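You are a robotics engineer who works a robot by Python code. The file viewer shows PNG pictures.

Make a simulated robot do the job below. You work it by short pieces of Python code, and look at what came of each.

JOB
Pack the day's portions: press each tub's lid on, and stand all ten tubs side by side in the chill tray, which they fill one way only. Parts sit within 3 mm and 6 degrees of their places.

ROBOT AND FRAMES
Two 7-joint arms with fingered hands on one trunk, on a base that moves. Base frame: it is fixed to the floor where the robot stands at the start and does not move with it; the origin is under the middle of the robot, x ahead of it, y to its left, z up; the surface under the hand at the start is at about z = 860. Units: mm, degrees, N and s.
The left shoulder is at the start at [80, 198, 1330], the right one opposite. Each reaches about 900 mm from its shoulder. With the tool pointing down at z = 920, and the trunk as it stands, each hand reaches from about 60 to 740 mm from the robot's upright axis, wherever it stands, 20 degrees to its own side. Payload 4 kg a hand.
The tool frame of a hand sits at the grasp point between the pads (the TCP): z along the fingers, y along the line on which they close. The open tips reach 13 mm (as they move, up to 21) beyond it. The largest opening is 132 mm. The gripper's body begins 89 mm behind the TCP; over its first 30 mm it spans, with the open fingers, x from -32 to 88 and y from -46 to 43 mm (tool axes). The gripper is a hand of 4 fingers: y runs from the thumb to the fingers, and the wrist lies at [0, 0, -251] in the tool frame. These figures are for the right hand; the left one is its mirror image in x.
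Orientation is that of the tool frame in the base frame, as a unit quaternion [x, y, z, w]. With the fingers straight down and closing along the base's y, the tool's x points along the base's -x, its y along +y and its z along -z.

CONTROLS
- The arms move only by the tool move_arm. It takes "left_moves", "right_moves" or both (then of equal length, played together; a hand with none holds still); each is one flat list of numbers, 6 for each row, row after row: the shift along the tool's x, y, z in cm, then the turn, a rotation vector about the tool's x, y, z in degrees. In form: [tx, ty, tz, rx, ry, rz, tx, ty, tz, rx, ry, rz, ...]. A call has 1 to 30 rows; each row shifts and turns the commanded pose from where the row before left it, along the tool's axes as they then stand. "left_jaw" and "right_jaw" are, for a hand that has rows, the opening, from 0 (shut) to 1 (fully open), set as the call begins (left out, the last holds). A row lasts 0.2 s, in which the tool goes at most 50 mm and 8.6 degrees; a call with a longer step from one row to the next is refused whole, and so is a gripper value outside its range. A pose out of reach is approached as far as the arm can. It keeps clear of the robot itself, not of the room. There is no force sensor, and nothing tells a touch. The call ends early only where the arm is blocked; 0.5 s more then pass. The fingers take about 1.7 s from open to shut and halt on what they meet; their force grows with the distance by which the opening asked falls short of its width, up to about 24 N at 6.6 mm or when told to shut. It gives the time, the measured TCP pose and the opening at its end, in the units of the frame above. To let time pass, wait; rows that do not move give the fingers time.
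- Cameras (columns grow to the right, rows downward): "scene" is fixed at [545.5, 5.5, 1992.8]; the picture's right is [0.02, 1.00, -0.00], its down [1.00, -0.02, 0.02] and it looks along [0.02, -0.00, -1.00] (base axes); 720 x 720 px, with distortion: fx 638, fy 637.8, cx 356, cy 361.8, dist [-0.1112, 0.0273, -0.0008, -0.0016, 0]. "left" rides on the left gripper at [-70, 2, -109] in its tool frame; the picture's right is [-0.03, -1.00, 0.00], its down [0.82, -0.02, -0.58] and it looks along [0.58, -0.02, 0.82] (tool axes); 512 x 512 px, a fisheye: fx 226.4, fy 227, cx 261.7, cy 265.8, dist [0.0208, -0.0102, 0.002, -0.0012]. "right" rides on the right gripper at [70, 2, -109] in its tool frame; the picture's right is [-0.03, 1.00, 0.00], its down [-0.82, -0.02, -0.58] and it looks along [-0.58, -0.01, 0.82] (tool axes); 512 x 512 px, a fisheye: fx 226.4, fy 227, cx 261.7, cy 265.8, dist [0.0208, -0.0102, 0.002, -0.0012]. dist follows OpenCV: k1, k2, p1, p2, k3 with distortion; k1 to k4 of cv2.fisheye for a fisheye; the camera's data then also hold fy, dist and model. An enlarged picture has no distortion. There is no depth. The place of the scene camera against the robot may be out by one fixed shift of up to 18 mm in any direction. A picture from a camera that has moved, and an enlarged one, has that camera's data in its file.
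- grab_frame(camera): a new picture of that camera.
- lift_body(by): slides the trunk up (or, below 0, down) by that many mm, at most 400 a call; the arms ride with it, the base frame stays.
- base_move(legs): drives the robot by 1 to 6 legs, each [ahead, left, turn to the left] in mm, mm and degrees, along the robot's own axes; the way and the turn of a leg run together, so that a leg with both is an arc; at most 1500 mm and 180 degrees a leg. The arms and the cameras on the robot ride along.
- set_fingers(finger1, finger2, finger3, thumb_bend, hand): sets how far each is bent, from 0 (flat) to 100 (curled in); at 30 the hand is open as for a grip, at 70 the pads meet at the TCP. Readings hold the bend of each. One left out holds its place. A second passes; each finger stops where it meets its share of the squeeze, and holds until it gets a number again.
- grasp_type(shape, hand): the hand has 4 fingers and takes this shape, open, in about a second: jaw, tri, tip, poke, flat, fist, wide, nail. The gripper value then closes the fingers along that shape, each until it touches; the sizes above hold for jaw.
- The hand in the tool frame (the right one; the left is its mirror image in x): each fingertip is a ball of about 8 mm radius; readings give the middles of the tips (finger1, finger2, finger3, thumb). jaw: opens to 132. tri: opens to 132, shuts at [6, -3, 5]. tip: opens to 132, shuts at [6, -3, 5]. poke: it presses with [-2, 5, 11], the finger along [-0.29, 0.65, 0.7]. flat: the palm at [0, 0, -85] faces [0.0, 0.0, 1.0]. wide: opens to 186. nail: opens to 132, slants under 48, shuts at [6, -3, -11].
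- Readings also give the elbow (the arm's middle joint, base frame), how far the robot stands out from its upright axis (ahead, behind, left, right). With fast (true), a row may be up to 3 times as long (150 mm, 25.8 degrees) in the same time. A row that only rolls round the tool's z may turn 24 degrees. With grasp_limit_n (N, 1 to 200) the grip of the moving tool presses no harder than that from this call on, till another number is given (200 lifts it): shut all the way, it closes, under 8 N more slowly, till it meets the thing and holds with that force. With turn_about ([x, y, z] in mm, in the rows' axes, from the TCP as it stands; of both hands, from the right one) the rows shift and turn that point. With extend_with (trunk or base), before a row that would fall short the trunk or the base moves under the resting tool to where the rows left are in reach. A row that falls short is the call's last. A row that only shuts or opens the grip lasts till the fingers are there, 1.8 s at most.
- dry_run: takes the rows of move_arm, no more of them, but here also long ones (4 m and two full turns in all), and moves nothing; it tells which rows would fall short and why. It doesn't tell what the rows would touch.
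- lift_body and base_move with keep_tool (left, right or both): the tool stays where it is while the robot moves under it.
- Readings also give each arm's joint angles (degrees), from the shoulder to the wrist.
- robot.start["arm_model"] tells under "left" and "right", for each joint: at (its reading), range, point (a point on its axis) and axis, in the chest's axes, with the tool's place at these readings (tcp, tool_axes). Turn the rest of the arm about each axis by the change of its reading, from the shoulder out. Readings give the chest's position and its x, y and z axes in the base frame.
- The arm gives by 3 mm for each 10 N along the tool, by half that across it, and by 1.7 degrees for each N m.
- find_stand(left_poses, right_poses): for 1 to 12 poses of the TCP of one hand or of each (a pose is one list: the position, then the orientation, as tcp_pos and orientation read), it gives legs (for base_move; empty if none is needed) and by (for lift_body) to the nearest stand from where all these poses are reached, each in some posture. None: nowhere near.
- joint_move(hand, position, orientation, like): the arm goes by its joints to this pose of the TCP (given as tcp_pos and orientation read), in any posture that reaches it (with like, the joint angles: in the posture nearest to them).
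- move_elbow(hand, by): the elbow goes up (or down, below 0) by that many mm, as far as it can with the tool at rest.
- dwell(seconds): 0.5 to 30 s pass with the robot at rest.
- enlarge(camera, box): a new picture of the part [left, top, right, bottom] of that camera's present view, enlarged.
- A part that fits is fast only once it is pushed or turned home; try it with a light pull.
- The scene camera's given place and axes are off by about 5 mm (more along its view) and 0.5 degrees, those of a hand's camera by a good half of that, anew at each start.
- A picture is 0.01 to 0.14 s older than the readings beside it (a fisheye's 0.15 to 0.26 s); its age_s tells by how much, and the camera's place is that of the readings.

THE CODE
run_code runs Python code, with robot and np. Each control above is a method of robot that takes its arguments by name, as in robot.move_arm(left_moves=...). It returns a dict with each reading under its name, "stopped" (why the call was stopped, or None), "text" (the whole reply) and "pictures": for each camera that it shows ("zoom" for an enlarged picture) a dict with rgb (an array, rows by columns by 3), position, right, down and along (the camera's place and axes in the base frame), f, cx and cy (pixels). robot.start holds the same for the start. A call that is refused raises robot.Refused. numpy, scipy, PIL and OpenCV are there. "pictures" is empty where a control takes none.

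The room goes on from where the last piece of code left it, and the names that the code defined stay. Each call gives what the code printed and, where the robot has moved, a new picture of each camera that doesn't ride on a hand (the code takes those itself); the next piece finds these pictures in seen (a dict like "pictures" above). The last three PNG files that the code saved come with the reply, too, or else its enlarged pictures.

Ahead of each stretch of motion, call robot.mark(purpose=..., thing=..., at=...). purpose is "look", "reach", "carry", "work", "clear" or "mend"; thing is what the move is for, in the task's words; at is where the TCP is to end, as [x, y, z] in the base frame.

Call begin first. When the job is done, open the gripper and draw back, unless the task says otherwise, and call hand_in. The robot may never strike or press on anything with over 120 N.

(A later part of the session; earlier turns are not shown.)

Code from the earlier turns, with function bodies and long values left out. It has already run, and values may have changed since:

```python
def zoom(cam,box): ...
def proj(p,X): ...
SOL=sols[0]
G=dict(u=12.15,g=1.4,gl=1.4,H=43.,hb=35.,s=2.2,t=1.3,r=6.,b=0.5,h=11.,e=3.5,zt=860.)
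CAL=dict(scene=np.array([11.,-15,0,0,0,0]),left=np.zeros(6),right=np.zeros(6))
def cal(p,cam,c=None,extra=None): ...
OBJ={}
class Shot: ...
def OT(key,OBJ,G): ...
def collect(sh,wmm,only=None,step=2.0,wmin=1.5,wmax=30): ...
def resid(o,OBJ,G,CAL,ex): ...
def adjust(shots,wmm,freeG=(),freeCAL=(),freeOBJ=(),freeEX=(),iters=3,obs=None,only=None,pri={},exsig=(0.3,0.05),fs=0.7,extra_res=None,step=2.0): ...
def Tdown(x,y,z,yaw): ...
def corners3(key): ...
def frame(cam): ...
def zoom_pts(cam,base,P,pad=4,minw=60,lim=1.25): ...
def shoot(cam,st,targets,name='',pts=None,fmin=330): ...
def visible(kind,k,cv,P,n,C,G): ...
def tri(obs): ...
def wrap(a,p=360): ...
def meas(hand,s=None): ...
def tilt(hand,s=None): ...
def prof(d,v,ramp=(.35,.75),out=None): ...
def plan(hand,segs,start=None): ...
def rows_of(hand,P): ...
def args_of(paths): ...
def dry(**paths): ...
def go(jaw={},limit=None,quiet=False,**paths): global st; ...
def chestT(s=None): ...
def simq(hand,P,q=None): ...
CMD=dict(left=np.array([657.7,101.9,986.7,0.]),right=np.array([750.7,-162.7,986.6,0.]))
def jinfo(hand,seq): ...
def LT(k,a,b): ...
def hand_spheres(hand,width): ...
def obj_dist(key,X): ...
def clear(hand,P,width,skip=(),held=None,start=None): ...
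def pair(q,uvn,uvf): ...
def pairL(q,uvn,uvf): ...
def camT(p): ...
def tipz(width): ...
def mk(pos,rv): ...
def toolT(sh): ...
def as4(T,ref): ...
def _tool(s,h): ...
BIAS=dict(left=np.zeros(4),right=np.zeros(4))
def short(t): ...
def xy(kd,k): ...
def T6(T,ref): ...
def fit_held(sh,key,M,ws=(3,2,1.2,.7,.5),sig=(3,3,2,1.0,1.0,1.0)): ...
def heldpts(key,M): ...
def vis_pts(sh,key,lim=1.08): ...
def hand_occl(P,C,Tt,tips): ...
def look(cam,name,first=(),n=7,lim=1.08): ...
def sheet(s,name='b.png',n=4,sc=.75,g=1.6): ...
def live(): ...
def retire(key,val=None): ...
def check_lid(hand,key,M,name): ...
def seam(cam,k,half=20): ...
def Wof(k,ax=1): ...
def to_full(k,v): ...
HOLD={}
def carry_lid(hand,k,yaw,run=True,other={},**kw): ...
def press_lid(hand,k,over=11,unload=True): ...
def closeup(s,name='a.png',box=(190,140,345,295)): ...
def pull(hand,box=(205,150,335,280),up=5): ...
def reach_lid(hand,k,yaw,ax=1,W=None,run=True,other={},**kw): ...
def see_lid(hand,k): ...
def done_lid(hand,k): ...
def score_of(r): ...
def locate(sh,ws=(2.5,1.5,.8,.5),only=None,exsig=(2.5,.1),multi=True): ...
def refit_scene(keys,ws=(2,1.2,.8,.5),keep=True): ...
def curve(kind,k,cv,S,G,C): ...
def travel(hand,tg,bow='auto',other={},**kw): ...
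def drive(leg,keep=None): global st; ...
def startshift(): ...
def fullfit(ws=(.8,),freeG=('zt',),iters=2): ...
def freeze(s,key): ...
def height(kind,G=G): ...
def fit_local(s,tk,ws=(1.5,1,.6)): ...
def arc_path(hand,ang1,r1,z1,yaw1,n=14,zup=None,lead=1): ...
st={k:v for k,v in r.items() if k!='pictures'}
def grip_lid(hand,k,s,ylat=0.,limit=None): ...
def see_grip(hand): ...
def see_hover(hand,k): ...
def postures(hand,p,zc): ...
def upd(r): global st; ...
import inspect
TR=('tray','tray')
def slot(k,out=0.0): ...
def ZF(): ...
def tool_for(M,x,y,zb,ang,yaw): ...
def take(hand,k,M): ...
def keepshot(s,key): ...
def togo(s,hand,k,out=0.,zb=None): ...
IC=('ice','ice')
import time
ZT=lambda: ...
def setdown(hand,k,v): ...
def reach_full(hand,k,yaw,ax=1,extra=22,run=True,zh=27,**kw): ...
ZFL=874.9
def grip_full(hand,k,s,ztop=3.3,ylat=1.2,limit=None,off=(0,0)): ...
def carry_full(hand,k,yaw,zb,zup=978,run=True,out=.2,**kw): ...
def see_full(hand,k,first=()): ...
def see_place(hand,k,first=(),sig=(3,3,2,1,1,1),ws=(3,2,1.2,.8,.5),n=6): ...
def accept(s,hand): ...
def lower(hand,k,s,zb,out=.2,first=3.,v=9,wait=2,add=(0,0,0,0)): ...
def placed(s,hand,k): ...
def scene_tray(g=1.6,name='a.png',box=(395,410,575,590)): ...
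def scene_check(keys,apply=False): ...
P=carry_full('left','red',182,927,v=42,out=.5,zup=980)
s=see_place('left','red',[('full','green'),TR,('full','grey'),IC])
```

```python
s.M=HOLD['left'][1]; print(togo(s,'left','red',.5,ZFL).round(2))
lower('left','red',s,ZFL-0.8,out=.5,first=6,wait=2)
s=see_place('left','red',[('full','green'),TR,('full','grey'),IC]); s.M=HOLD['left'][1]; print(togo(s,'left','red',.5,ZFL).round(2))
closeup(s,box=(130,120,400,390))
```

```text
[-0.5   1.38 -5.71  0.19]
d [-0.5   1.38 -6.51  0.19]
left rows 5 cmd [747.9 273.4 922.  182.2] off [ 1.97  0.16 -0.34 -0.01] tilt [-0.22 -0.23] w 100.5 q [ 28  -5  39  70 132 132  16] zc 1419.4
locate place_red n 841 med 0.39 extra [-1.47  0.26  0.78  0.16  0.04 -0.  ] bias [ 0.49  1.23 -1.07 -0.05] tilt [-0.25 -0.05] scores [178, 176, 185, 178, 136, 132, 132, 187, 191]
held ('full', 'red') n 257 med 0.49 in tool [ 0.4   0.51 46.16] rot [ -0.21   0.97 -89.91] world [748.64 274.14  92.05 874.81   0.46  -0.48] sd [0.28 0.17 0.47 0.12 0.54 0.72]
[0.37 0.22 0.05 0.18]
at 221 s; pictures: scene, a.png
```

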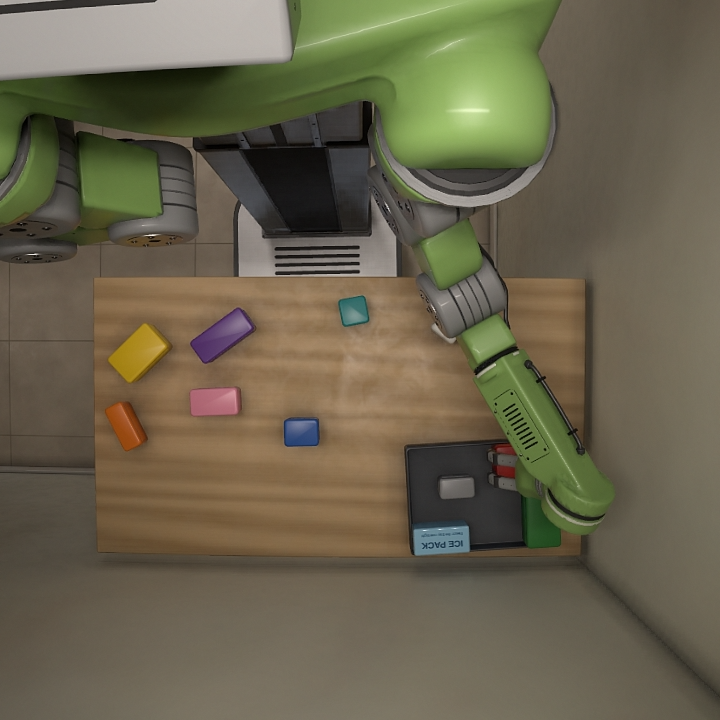

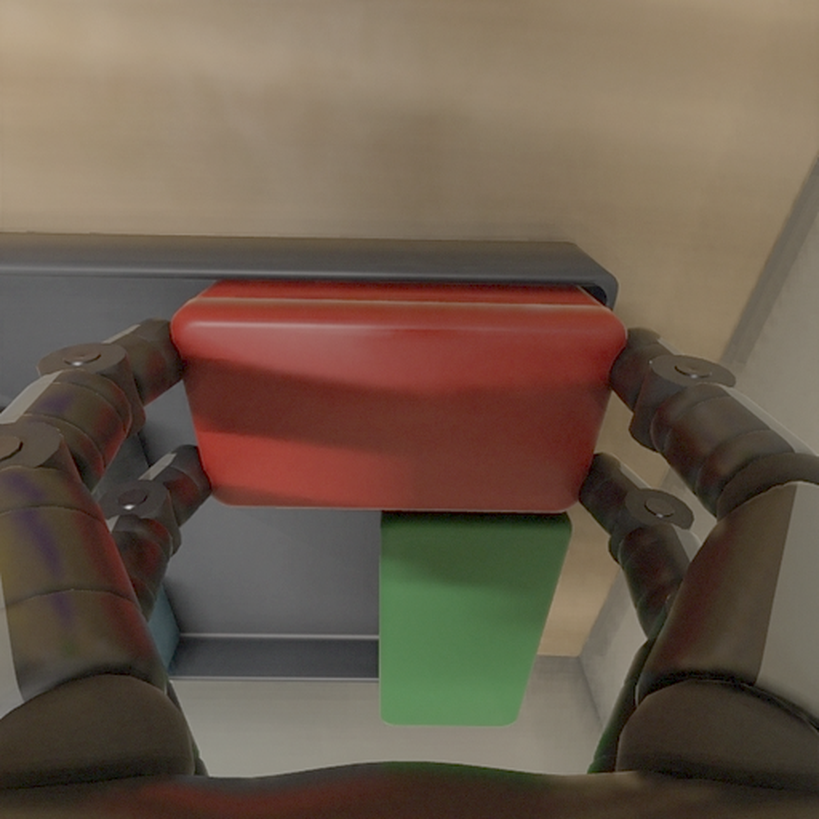

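```python
placed(s,'left','red')
BIAS['left']=np.array([1.2,0.5,-0.6,0.15])
P,W=reach_full('left','purple',215,ax=0,extra=21,zup=952,lead=1,run=False)
print(clear('left',P[:4],W,skip=[('full','red')])); print(P.round(0)); 
q=simq('left',P); print(np.round(q[-1]) if hasattr(q,'__len__') else q)
```

```text
red placed [748.4  274.18  92.28 874.85   0.59  -0.05] vs slot [-0.88  0.49 -0.18]
W 127.7 rows 23 every row is in reach {'red_full': 6.8, 'grey_full': 10.6, 'green_full': 16.8, 'purple_full': 20.8}
at grip {'purple_full': 9.9, 'yellow_full': 18.6, 'pink_full': 27.7, 'teal_full': 124.5}
{'grey_full': 12.6, 'tray_tray': 15.9, 'green_full': 16.4, 'leftwall': 46.4}
[[ 748.  273.  922.  182.]
 [ 748.  273.  927.  182.]
 [ 748.  273.  937.  182.]
 [ 742.  261.  947.  183.]
 [ 731.  234.  952.  185.]
 [ 715.  198.  952.  187.]
 [ 699.  161.  952.  189.]
 [ 684.  125.  952.  192.]
 [ 668.   89.  952.  194.]
 [ 652.   53.  952.  196.]
 [ 637.   17.  952.  198.]
 [ 621.  -19.  952.  201.]
 [ 606.  -55.  952.  203.]
 [ 590.  -92.  952.  205.]
 [ 574. -128.  952.  208.]
 [ 559. -164.  952.  210.]
 [ 543. -200.  952.  212.]
 [ 531. -227.  948.  214.]
 [ 526. -240.  940.  215.]
 [ 526. -240.  933.  215.]
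 [ 526. -240.  931.  215.]
 [ 526. -240.  931.  215.]
 [ 526. -240.  931.  215.]]
Traceback (most recent call last):
  File "code115", line 6, in <module>
    q=simq('left',P); print(np.round(q[-1]) if hasattr(q,'__len__') else q)
                            ~~~~~~~~^^^^^^^
ValueError: setting an array element with a sequence. The requested array has an inhomogeneous shape after 1 dimensions. The detected shape was (3,) + inhomogeneous part.
at 221 s; pictures: scene
```

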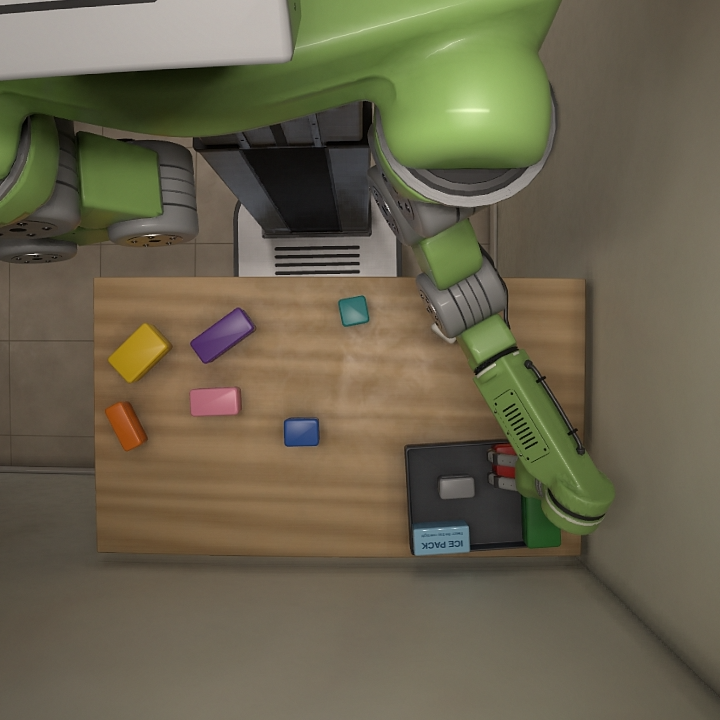

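```python
P,W=reach_full('left','purple',215,ax=0,extra=21,zup=958,lead=1,bow=(35,-15),run=False)
assert 'every row' in dry(left=P)
P,W=reach_full('left','purple',215,ax=0,extra=21,zup=958,lead=1,bow=(35,-15))
s=see_full('left','purple'); print(s.ok); sheet(s)
r=scene_check([('full','grey'),('full','green'),('full','red'),TR])
sh=scene_tray()
```

```text
W 127.7 rows 23 every row is in reach {'red_full': 7.1, 'grey_full': 10.3, 'green_full': 16.1, 'purple_full': 20.8}
at grip {'purple_full': 9.9, 'yellow_full': 18.6, 'pink_full': 27.7, 'teal_full': 124.5}
W 127.7 rows 23 every row is in reach {'red_full': 7.1, 'grey_full': 10.3, 'green_full': 16.1, 'purple_full': 20.8}
at grip {'purple_full': 9.9, 'yellow_full': 18.6, 'pink_full': 27.7, 'teal_full': 124.5}
left rows 23 cmd [ 525.7 -239.7  930.8  214.6] off [ 3.75  0.21 -1.77  0.08] tilt [0.11 0.03] w 128.9 q [-65  -6  18 100 121 147 131] zc 1422.6
locate at_purple n 473 med 0.49 extra [-1.66 -0.13  0.47 -0.    0.07  0.07] bias [ 1.55 -0.99 -0.7   0.1 ] tilt [-0.09  0.13] scores [122, 122, 122, 112, 114, 122, 121, 121, 122]
local ('full', 'purple') [-0.07  0.11  0.03] n 157 med 0.3
True
grey change [-0.12  0.07  0.02] vs slot [ 0.29 -0.16  0.23] n 75 med 0.23
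green change [-0.11 -0.04  0.06] vs slot [ 0.32  0.78 -0.19] n 134 med 0.28
red change [-0.22 -0.39 -0.19] vs slot [-1.09  0.1  -0.36] n 147 med 0.25
tray change [-0.04 -0.08  0.01]  n 452 med 0.21
at 228 s; pictures: scene, b.png, a.png
```

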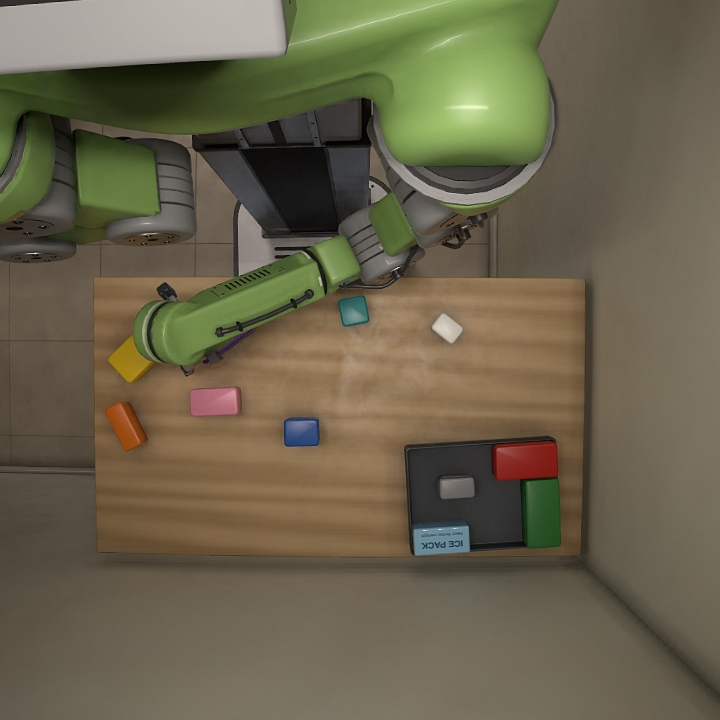

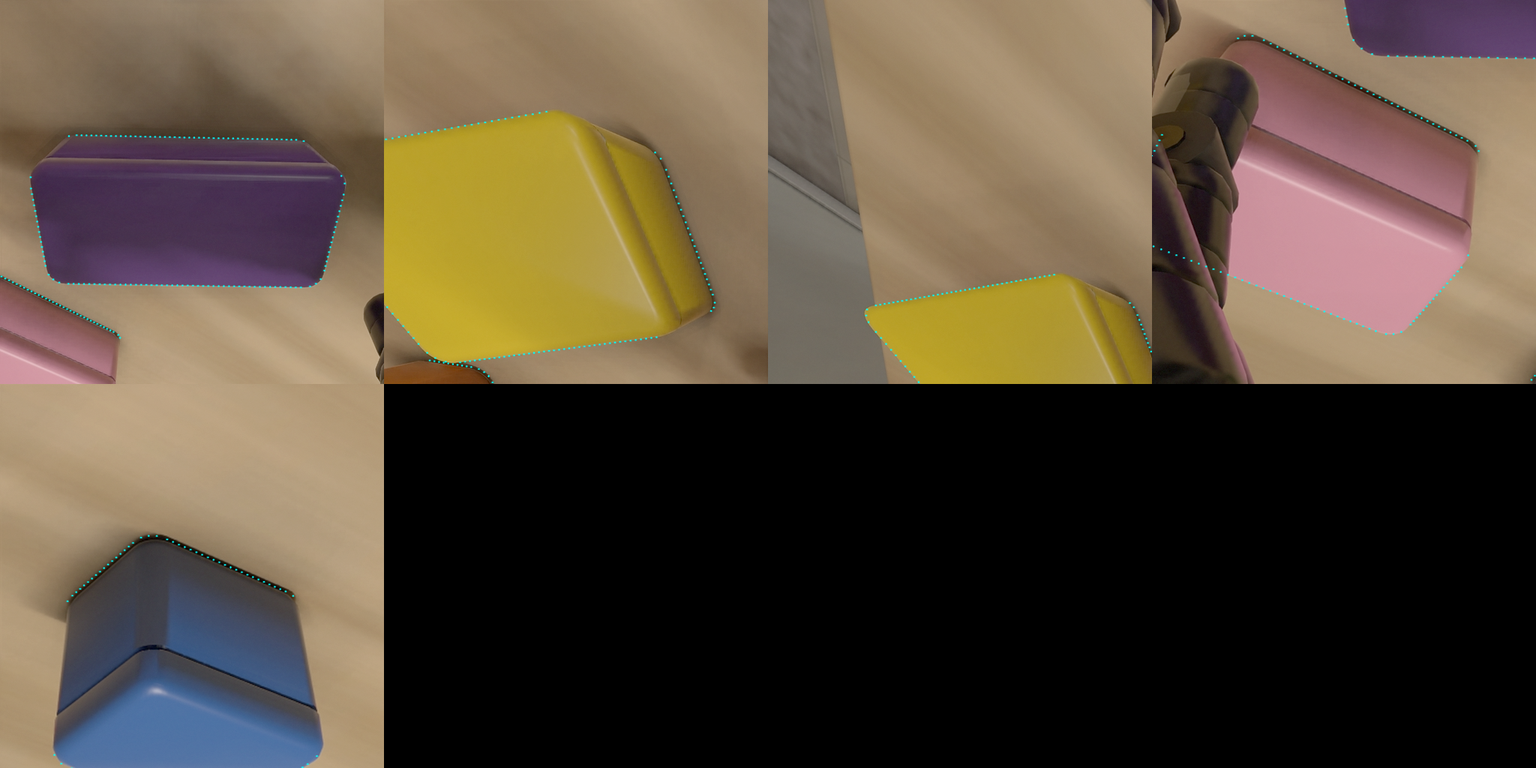

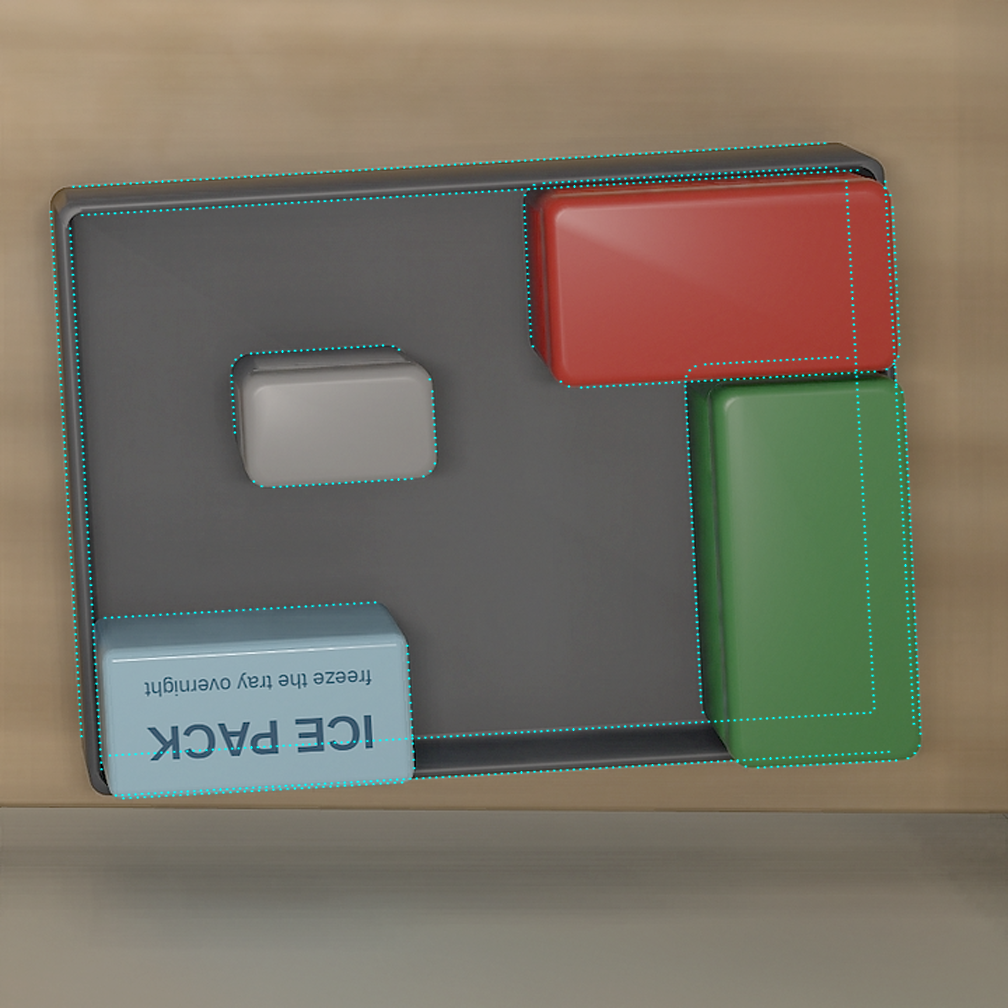

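```python
OBJ[('full','red')][:3]+=[-.15,-.25,-.12]
M=grip_full('left','purple',s,ztop=1.2)
BIAS['left']=np.array([1.3,0.8,-1.0,0.2])
P=carry_full('left','purple',182,927,run=False,v=42,out=.5,zup=976); print(P[-6:].round(1))
s=look('left','grip',[('full','purple')],n=1); closeup(s,box=(130,120,400,390))
```

```text
left rows 2 cmd [ 524.6 -237.1  905.1  214.7] off [ 5.16 -0.18 -1.57  0.  ] tilt [0.08 0.14] w 99.9 q [-65  -5  13 100 127 139 137] zc 1422.6
[[-17.8, 58.6, 4.9], [18.6, 58.2, 4.9], [17.9, -58.1, 5.1], [-18.3, -58.0, 5.9]]
rows 19 every row is in reach {'grey_full': 9.4, 'blue_full': 27.3, 'pink_full': 30.0, 'yellow_full': 31.4}
[[705.8  60.7 976.  188.3]
 [725.7  93.4 976.  185.4]
 [740.7 118.  973.5 183.3]
 [747.6 129.4 973.5 182.3]
 [747.6 129.4 973.5 182.3]
 [747.6 129.4 973.5 182.3]]
at 231 s; pictures: scene, a.png
```

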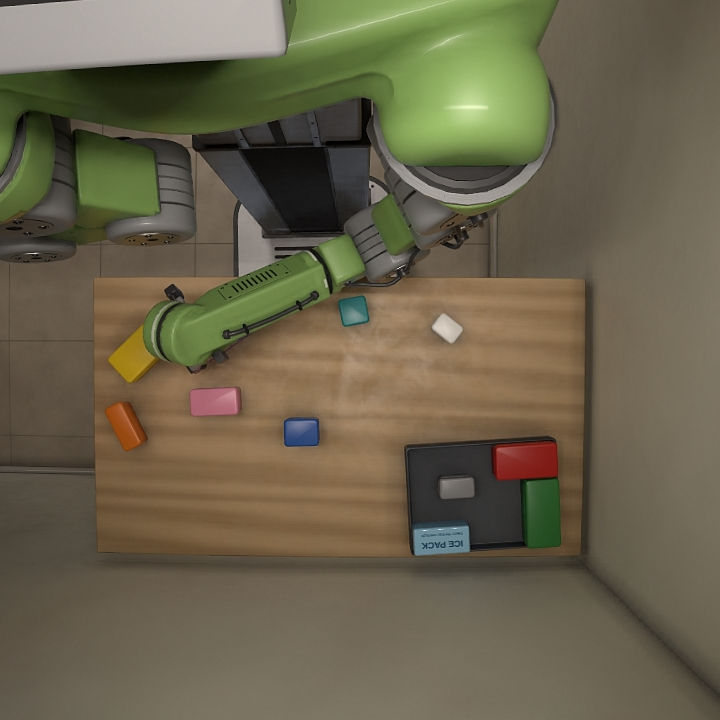

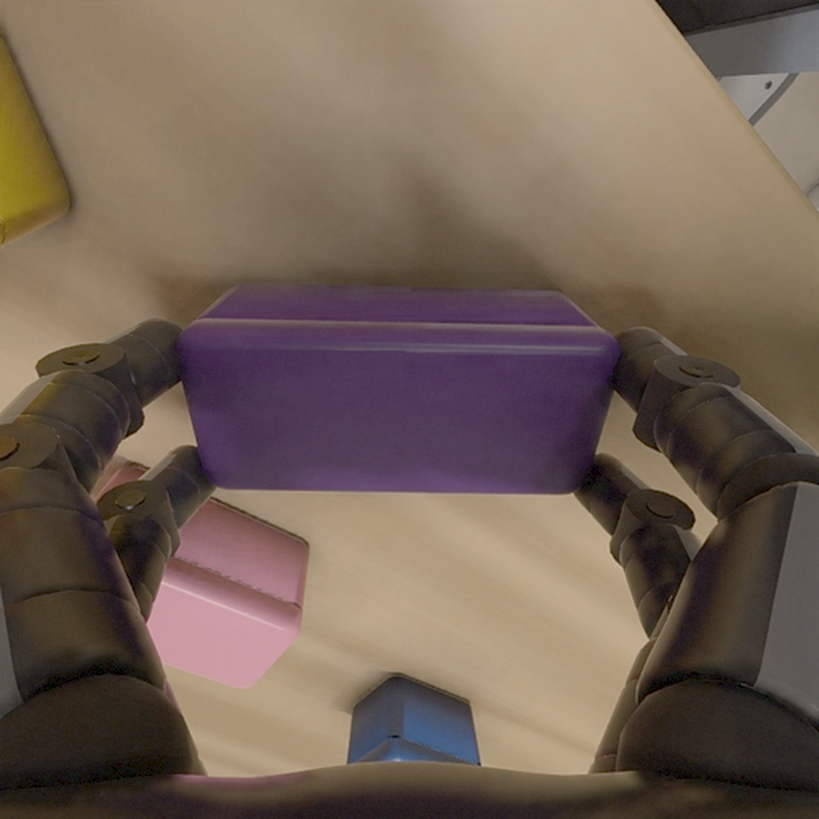

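```python
P=carry_full('left','purple',182,927,v=42,out=.5,zup=976)
s=see_place('left','purple',[('full','grey'),TR,('full','red'),IC]); print(togo(s,'left','purple',.5,ZFL).round(2))
sheet(s)
```

```text
rows 19 every row is in reach {'grey_full': 9.4, 'blue_full': 27.3, 'pink_full': 30.0, 'yellow_full': 31.4}
left rows 19 cmd [747.6 129.4 973.5 182.3] off [ 3.28  2.25 -0.39  0.38] tilt [ 0.   -0.11] w 99.2 q [  8 -17  51  78 121 147  25] zc 1422.1
locate place_purple n 1188 med 0.34 extra [-0.12 -3.05 -0.67 -0.12  0.07 -0.01] bias [ 2.19 -0.17 -1.78  0.34] tilt [-0.16 -0.33] scores [249, 289, 291, 213, 292, 272, 193, 303, 297]
held ('full', 'purple') n 413 med 0.23 in tool [-0.59  0.89 45.46] rot [ -0.08  -0.34 -89.83] world [749.13 128.1   92.42 926.26  -0.61   0.32] sd [0.15 0.14 0.32 0.14 0.41 0.42]
[ -0.28   0.71 -51.35   0.03]
at 235 s; pictures: scene, b.png
```

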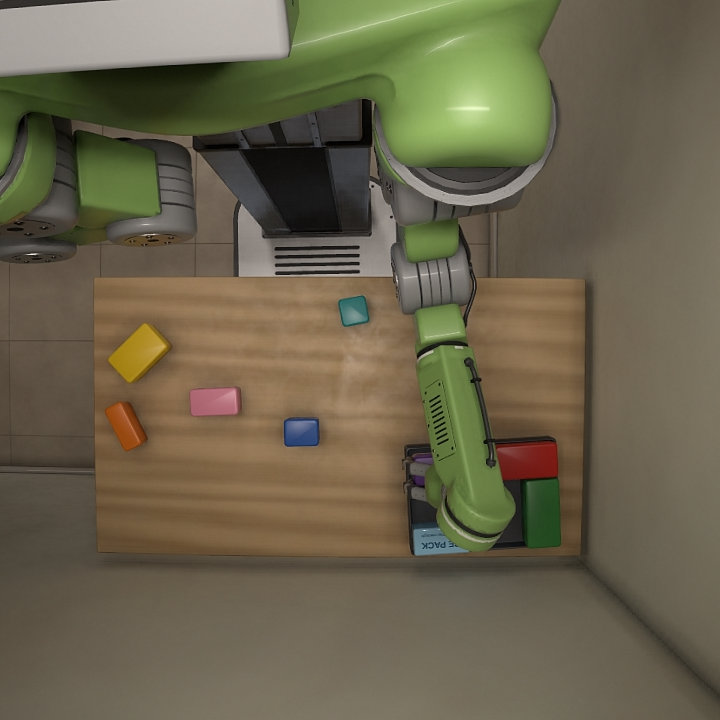

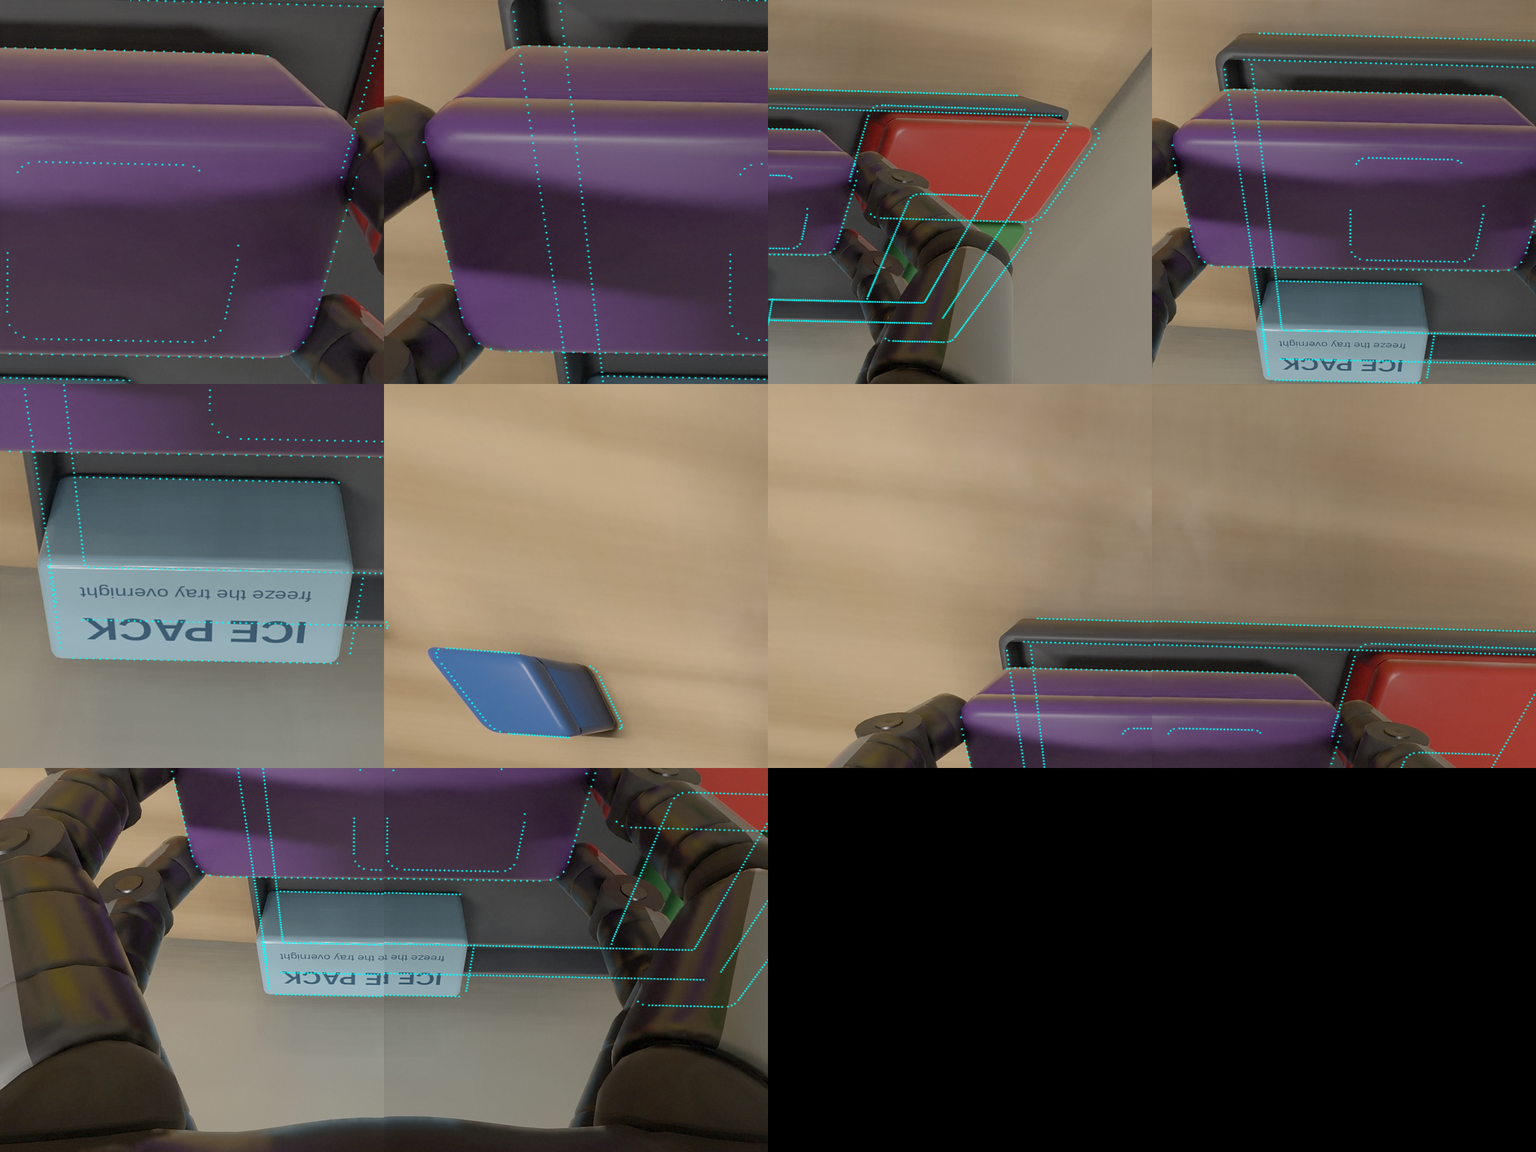

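```python
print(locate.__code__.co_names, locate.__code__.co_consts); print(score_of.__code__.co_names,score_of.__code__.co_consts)
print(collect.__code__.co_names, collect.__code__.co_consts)
o=collect(s,1.0); print(type(o),len(o)); 
try: print({k:(np.shape(v)) for k,v in o[0].items()})
except Exception as e: print(e, type(o[0]))
print(s.extra)
```

```text
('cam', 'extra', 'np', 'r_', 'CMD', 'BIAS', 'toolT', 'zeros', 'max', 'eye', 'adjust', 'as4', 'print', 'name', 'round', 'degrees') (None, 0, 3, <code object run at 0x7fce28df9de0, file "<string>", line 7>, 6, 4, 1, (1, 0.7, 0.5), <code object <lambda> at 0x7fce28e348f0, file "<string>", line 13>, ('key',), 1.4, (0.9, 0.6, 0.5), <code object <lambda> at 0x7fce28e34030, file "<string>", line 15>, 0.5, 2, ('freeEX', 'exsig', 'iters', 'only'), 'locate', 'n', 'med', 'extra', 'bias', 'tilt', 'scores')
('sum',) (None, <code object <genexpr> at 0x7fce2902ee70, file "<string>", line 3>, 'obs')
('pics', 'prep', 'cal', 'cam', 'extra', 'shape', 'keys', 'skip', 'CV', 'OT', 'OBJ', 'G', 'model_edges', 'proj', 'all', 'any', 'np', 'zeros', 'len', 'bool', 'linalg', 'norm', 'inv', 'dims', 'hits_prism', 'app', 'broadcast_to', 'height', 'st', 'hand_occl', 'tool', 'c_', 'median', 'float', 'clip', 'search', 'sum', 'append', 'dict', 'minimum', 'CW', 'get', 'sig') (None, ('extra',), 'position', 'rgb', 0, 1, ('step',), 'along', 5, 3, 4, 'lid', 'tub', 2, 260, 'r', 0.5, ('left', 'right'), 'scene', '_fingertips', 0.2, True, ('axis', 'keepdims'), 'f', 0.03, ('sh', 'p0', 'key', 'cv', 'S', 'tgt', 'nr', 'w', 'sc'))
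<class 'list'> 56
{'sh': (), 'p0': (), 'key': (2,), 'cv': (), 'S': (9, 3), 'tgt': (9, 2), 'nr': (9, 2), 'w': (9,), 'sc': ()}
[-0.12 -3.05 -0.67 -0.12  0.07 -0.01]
at 235 s; pictures: none, as the robot has not moved
```

```python
def dircount(s,only,w=0.6,dirs=None):
    a=np.radians(OBJ[TR][2]-90); dirs=np.array([[np.cos(a),np.sin(a)],[-np.sin(a),np.cos(a)]]) if dirs is None else dirs
    out=np.zeros(2)
    for o in collect(s,w,only=only):
        S=o['S']; T=OT(o['key'],OBJ,G); 
        # which way does a shift move this edge in the picture?
        c=cal(o['p0'],s.cam,extra=s.extra)
        out+=0
        P=_edge_pts(o)
        u0=proj(c,P)
        g=np.array([np.abs(((proj(c,P+np.r_[d,0])-u0)*o['nr']).sum(1)) for d in dirs])
        r=np.abs(((u0-o['tgt'])*o['nr']).sum(1))/np.maximum(g.max(0),1e-6)
        wt=np.exp(-(r/.45)**2)
        out+=[(wt*(g[0]>2*g[1])).sum(),(wt*(g[1]>2*g[0])).sum()]
    return out
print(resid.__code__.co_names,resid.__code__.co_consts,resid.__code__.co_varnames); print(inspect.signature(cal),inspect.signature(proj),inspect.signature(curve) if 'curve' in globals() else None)
import dis,io
b=io.StringIO(); dis.dis(resid,file=b); print(' '.join(l.split()[-1] for l in b.getvalue().splitlines() if l.strip() and ('LOAD' in l or 'STORE' in l or 'CALL' in l or 'BINARY' in l))[:2500])
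```

```text
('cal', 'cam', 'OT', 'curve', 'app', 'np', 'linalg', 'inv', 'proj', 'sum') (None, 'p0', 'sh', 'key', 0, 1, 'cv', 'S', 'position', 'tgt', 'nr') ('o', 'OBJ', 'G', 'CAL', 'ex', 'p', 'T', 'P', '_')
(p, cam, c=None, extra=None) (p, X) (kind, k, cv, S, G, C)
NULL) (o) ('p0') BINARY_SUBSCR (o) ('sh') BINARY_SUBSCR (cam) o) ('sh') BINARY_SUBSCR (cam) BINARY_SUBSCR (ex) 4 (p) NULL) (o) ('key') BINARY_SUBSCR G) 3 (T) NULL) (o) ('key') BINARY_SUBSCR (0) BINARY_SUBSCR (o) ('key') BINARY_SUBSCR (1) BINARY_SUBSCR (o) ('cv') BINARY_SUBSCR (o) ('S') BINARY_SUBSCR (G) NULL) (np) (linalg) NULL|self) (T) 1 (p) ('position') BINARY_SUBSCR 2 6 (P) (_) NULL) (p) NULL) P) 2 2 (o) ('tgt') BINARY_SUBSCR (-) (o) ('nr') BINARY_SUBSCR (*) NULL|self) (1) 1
at 235 s; pictures: none, as the robot has not moved
```

```python
def dircount(s,only,w=0.8):
    a=np.radians(OBJ[TR][2]-90); dirs=np.array([[np.cos(a),np.sin(a)],[-np.sin(a),np.cos(a)]]); out=np.zeros(2)
    for o in collect(s,w,only=only):
        r0=resid(o,OBJ,G,CAL,s.extra)
        g=np.array([np.abs(resid(o,OBJ,G,CAL,s.extra+np.r_[d,0,0,0,0])-r0) for d in dirs])
        r=np.abs(r0)/np.maximum(g.max(0),1e-6); wt=np.exp(-(r/.45)**2)
        out+=[(wt*(g[0]>2*g[1])).sum(),(wt*(g[1]>2*g[0])).sum()]
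    return out
def scan(s,only,ax,rng=np.arange(-6,6.1,.5)):
    e0=s.extra.copy(); a=np.radians(OBJ[TR][2]-90+90*ax); d=np.array([np.cos(a),np.sin(a),0,0,0,0]); c=[]
    for x in rng:
        s.extra=e0+d*x; c.append(dircount(s,only)[ax])
    c=np.array(c); s.extra=e0+d*rng[c.argmax()]; print('scan',ax,'best',rng[c.argmax()],c.round(0).astype(int).tolist()); return rng[c.argmax()]
key=HOLD['left'][0]; only=[q for q in live() if q!=key]
t=time.time(); scan(s,only,1); scan(s,only,0); print(time.time()-t, s.extra)
```

```text
scan 1 best 3.5 [42, 58, 51, 50, 60, 58, 67, 72, 68, 73, 81, 87, 110, 103, 82, 77, 71, 53, 111, 211, 82, 73, 72, 60, 55]
scan 0 best 0.0 [286, 306, 297, 272, 175, 272, 321, 226, 186, 188, 164, 498, 836, 273, 303, 378, 316, 359, 212, 174, 218, 269, 297, 197, 180]
30.815372705459595 [-0.27  0.45 -0.67 -0.12  0.07 -0.01]
at 235 s; pictures: none, as the robot has not moved
```

```python
def polish(s,only,hand='left'):
    for w in (.9,.6,.5): r=adjust([s],w,freeEX=[s],exsig=(2.5,.1),iters=2,only=only)
    T=toolT(s); s.bias=as4(T,CMD[hand][3])-CMD[hand]; print('polish n',r['n'],'med',round(r['med'],2),'extra',s.extra.round(2),'bias',s.bias.round(2)); return s.bias
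polish(s,only); s.M=fit_held(s,key,HOLD['left'][1]); print(togo(s,'left','purple',.5,ZFL).round(2)); sheet(s)
```

```text
polish n 1350 med 0.33 extra [-0.34 -0.14 -0.74  0.01  0.05  0.01] bias [ 2.01  3.02 -1.81  0.36]
held ('full', 'purple') n 414 med 0.24 in tool [-0.58  0.88 45.5 ] rot [  0.01  -0.35 -89.86] world [748.98 131.39  92.48 926.18  -0.43   0.36] sd [0.15 0.14 0.33 0.14 0.41 0.43]
[ -0.14  -2.51 -51.28  -0.03]
at 235 s; pictures: b.png
```

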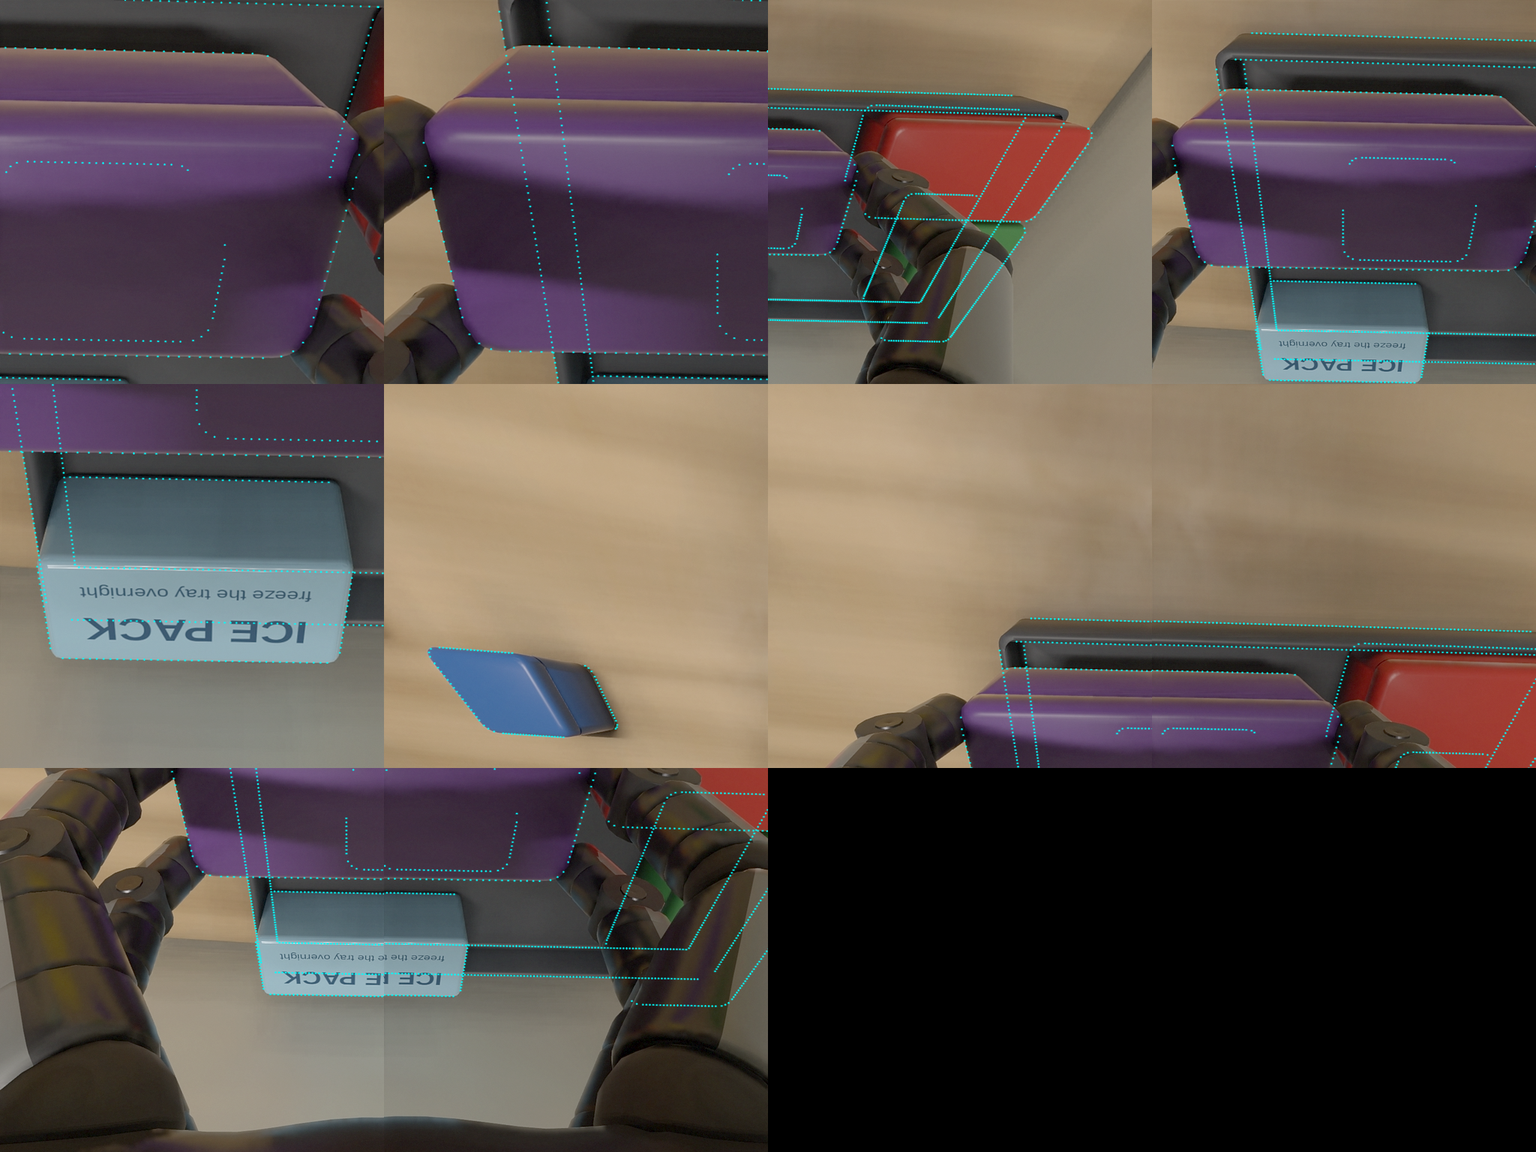

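```python
def see_place(hand,k,first=(),sig=(3,3,2,1,1,1),ws=(2,1.2,.8,.5),n=6,fit=True,rng=4.):
    key,M=HOLD[hand]; sl=slot(k); OBJ[key]=T6(Tdown(*(CMD[hand]+BIAS[hand]))@M,sl[2])
    s=look(hand,'place_'+k,[key]+list(first),n=n)
    s.pics+= [zoom(hand,b) for b in ([120,100,270,250],[255,100,405,250],[120,235,270,385],[255,235,405,385])]
    only=[q for q in live() if q!=key]
    locate(s,ws=ws,only=only); R=np.arange(-rng,rng+.1,.5)
    scan(s,only,1,R); scan(s,only,0,R); polish(s,only,hand)
    s.M2=fit_held(s,key,M,sig=sig); s.M=s.M2 if fit else M
    OBJ[key]=T6(toolT(s)@s.M,sl[2])
    return s
lower('left','purple',s,ZFL+7,out=.3,v=11)
s=see_place('left','purple',[('full','grey'),TR,('full','red'),IC],fit=False,rng=3); print(togo(s,'left','purple',.5,ZFL).round(2))
sheet(s)
```

```text
d [  0.05  -2.3  -44.28  -0.03]
left rows 10 cmd [747.7 127.1 929.2 182.2] off [ 3.13  1.86 -1.31  0.41] tilt [ 0.   -0.11] w 99.2 q [  8 -14  40  80 129 136  34] zc 1422.1
locate place_purple n 1387 med 0.33 extra [-1.86 -0.24 -0.13  0.25  0.04  0.06] bias [ 1.2   1.9  -1.73  0.49] tilt [0.01 0.03] scores [262, 208, 249, 253, 179, 244, 368, 212, 294]
scan 1 best 0.0 [124, 95, 83, 59, 99, 124, 322, 203, 92, 76, 49, 45, 63]
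scan 0 best 0.0 [430, 296, 225, 350, 383, 329, 750, 383, 144, 395, 259, 268, 353]
polish n 1390 med 0.32 extra [-1.85 -0.32 -0.08  0.27  0.05  0.07] bias [ 1.19  1.87 -1.69  0.5 ]
held ('full', 'purple') n 432 med 0.26 in tool [ 0.14  0.78 45.31] rot [ -1.56   1.22 -89.94] world [749.03 128.29  92.68 882.21  -0.07  -1.77] sd [0.18 0.14 0.36 0.12 0.46 0.4 ]
[ 0.57  0.83 -7.12 -0.14]
at 237 s; pictures: scene, b.png
```

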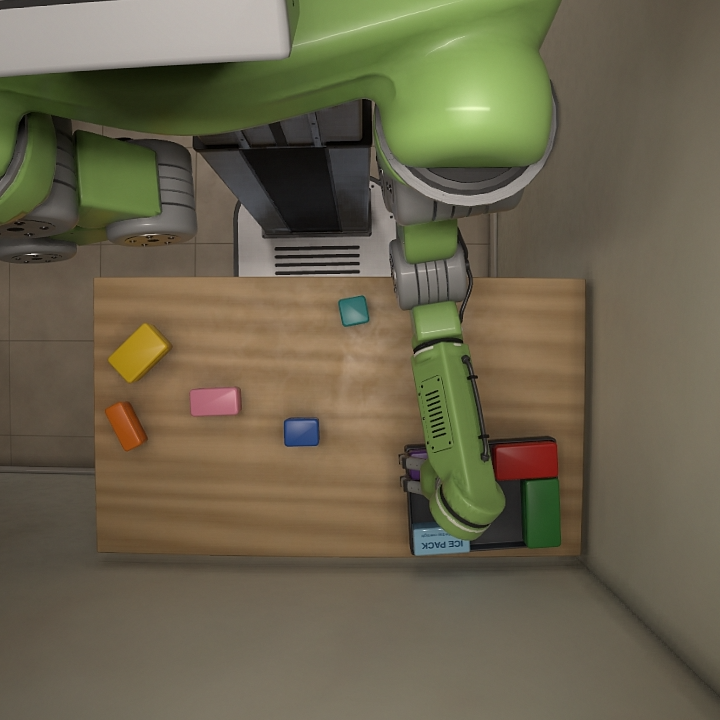

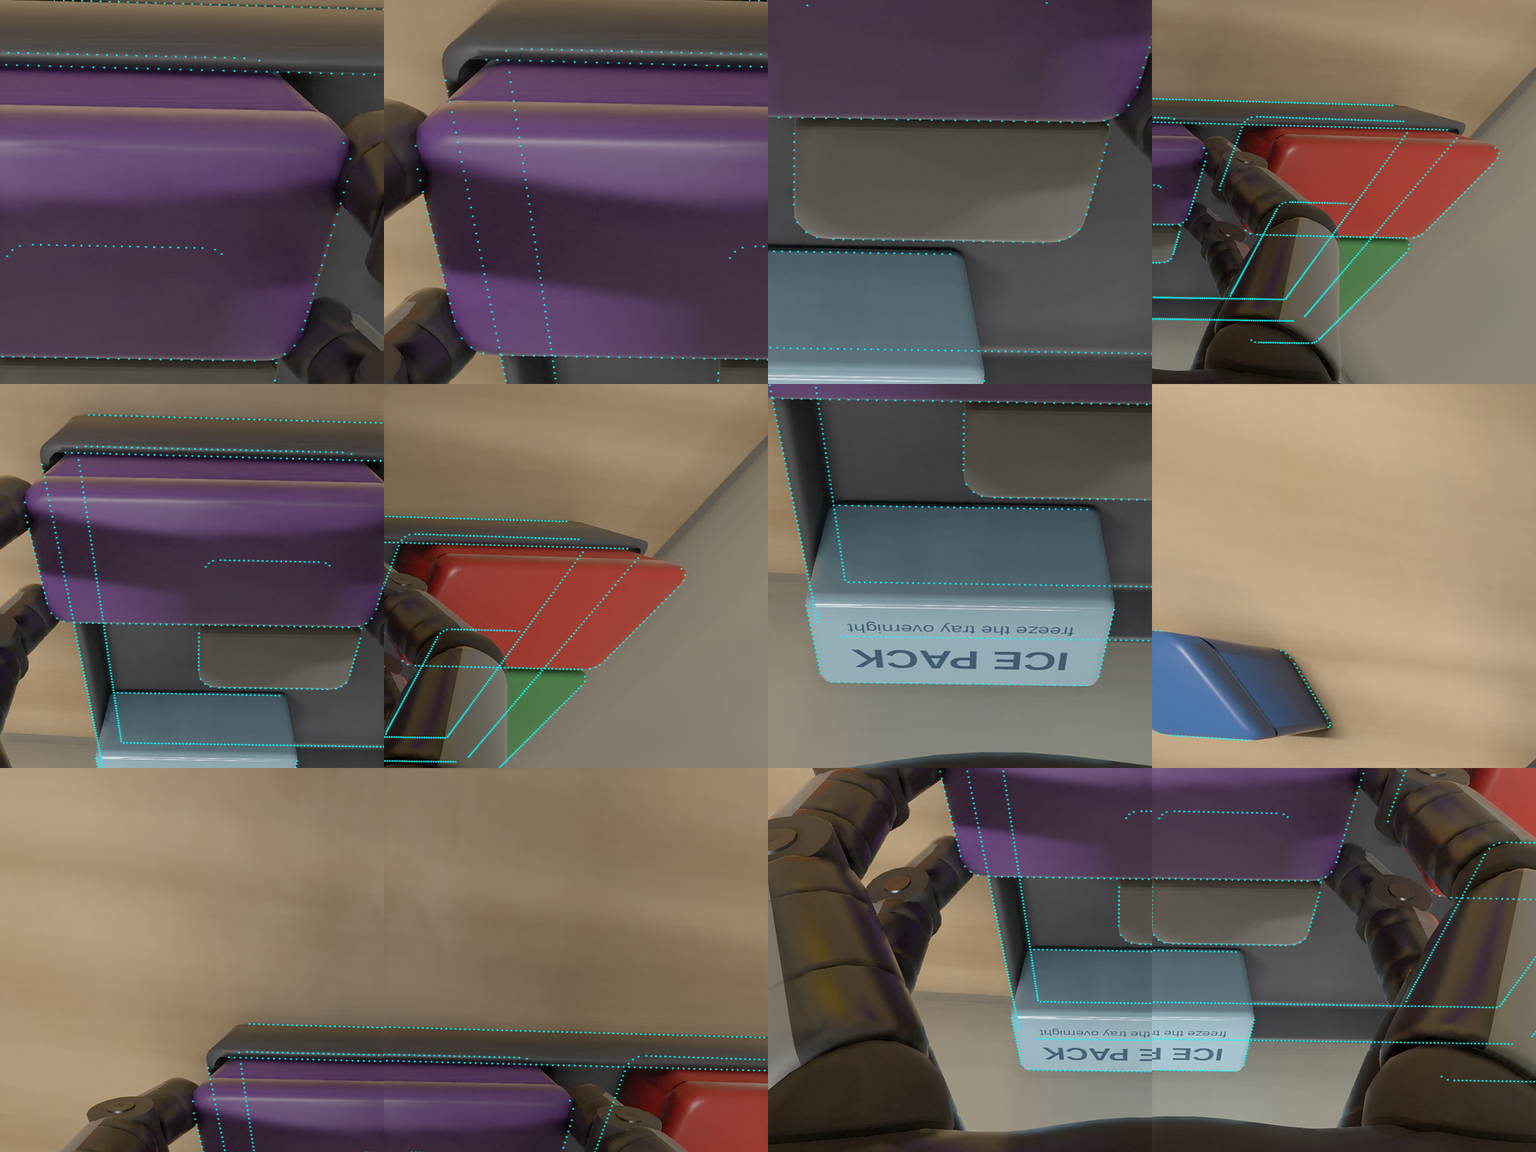

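```python
lower('left','purple',s,ZFL-0.8,out=.6,first=6,wait=2)
s=see_place('left','purple',[('full','grey'),TR,('full','red'),IC],fit=False,rng=2); print(togo(s,'left','purple',.5,ZFL).round(2))
closeup(s,box=(130,120,400,390))
```

```text
d [ 0.48  0.73 -7.92 -0.14]
left rows 5 cmd [748.1 127.9 921.3 182.1] off [3.85 1.63 0.01 0.66] tilt [ 0.   -0.11] w 99.2 q [  8 -13  39  80 130 134  35] zc 1422.1
locate place_purple n 1194 med 0.36 extra [-0.87 -0.68 -0.33  0.14  0.    0.1 ] bias [ 0.99  1.51 -1.21  0.69] tilt [-0.    0.14] scores [160, 318, 316, 232, 308, 320, 196, 300, 210]
scan 1 best 0.0 [52, 51, 71, 109, 284, 147, 78, 64, 31]
scan 0 best 0.0 [241, 298, 355, 336, 615, 366, 120, 298, 210]
polish n 1193 med 0.36 extra [-0.87 -0.69 -0.33  0.14  0.01  0.1 ] bias [ 0.99  1.51 -1.2   0.7 ]
held ('full', 'purple') n 338 med 0.27 in tool [-0.04  0.58 45.27] rot [ 1.62  0.7  89.47] world [749.12 128.91  93.31 874.81   0.81  -1.44] sd [0.37 0.17 0.49 0.11 0.62 0.74]
[ 0.29  0.43  0.32 -0.2 ]
at 239 s; pictures: scene, a.png
```

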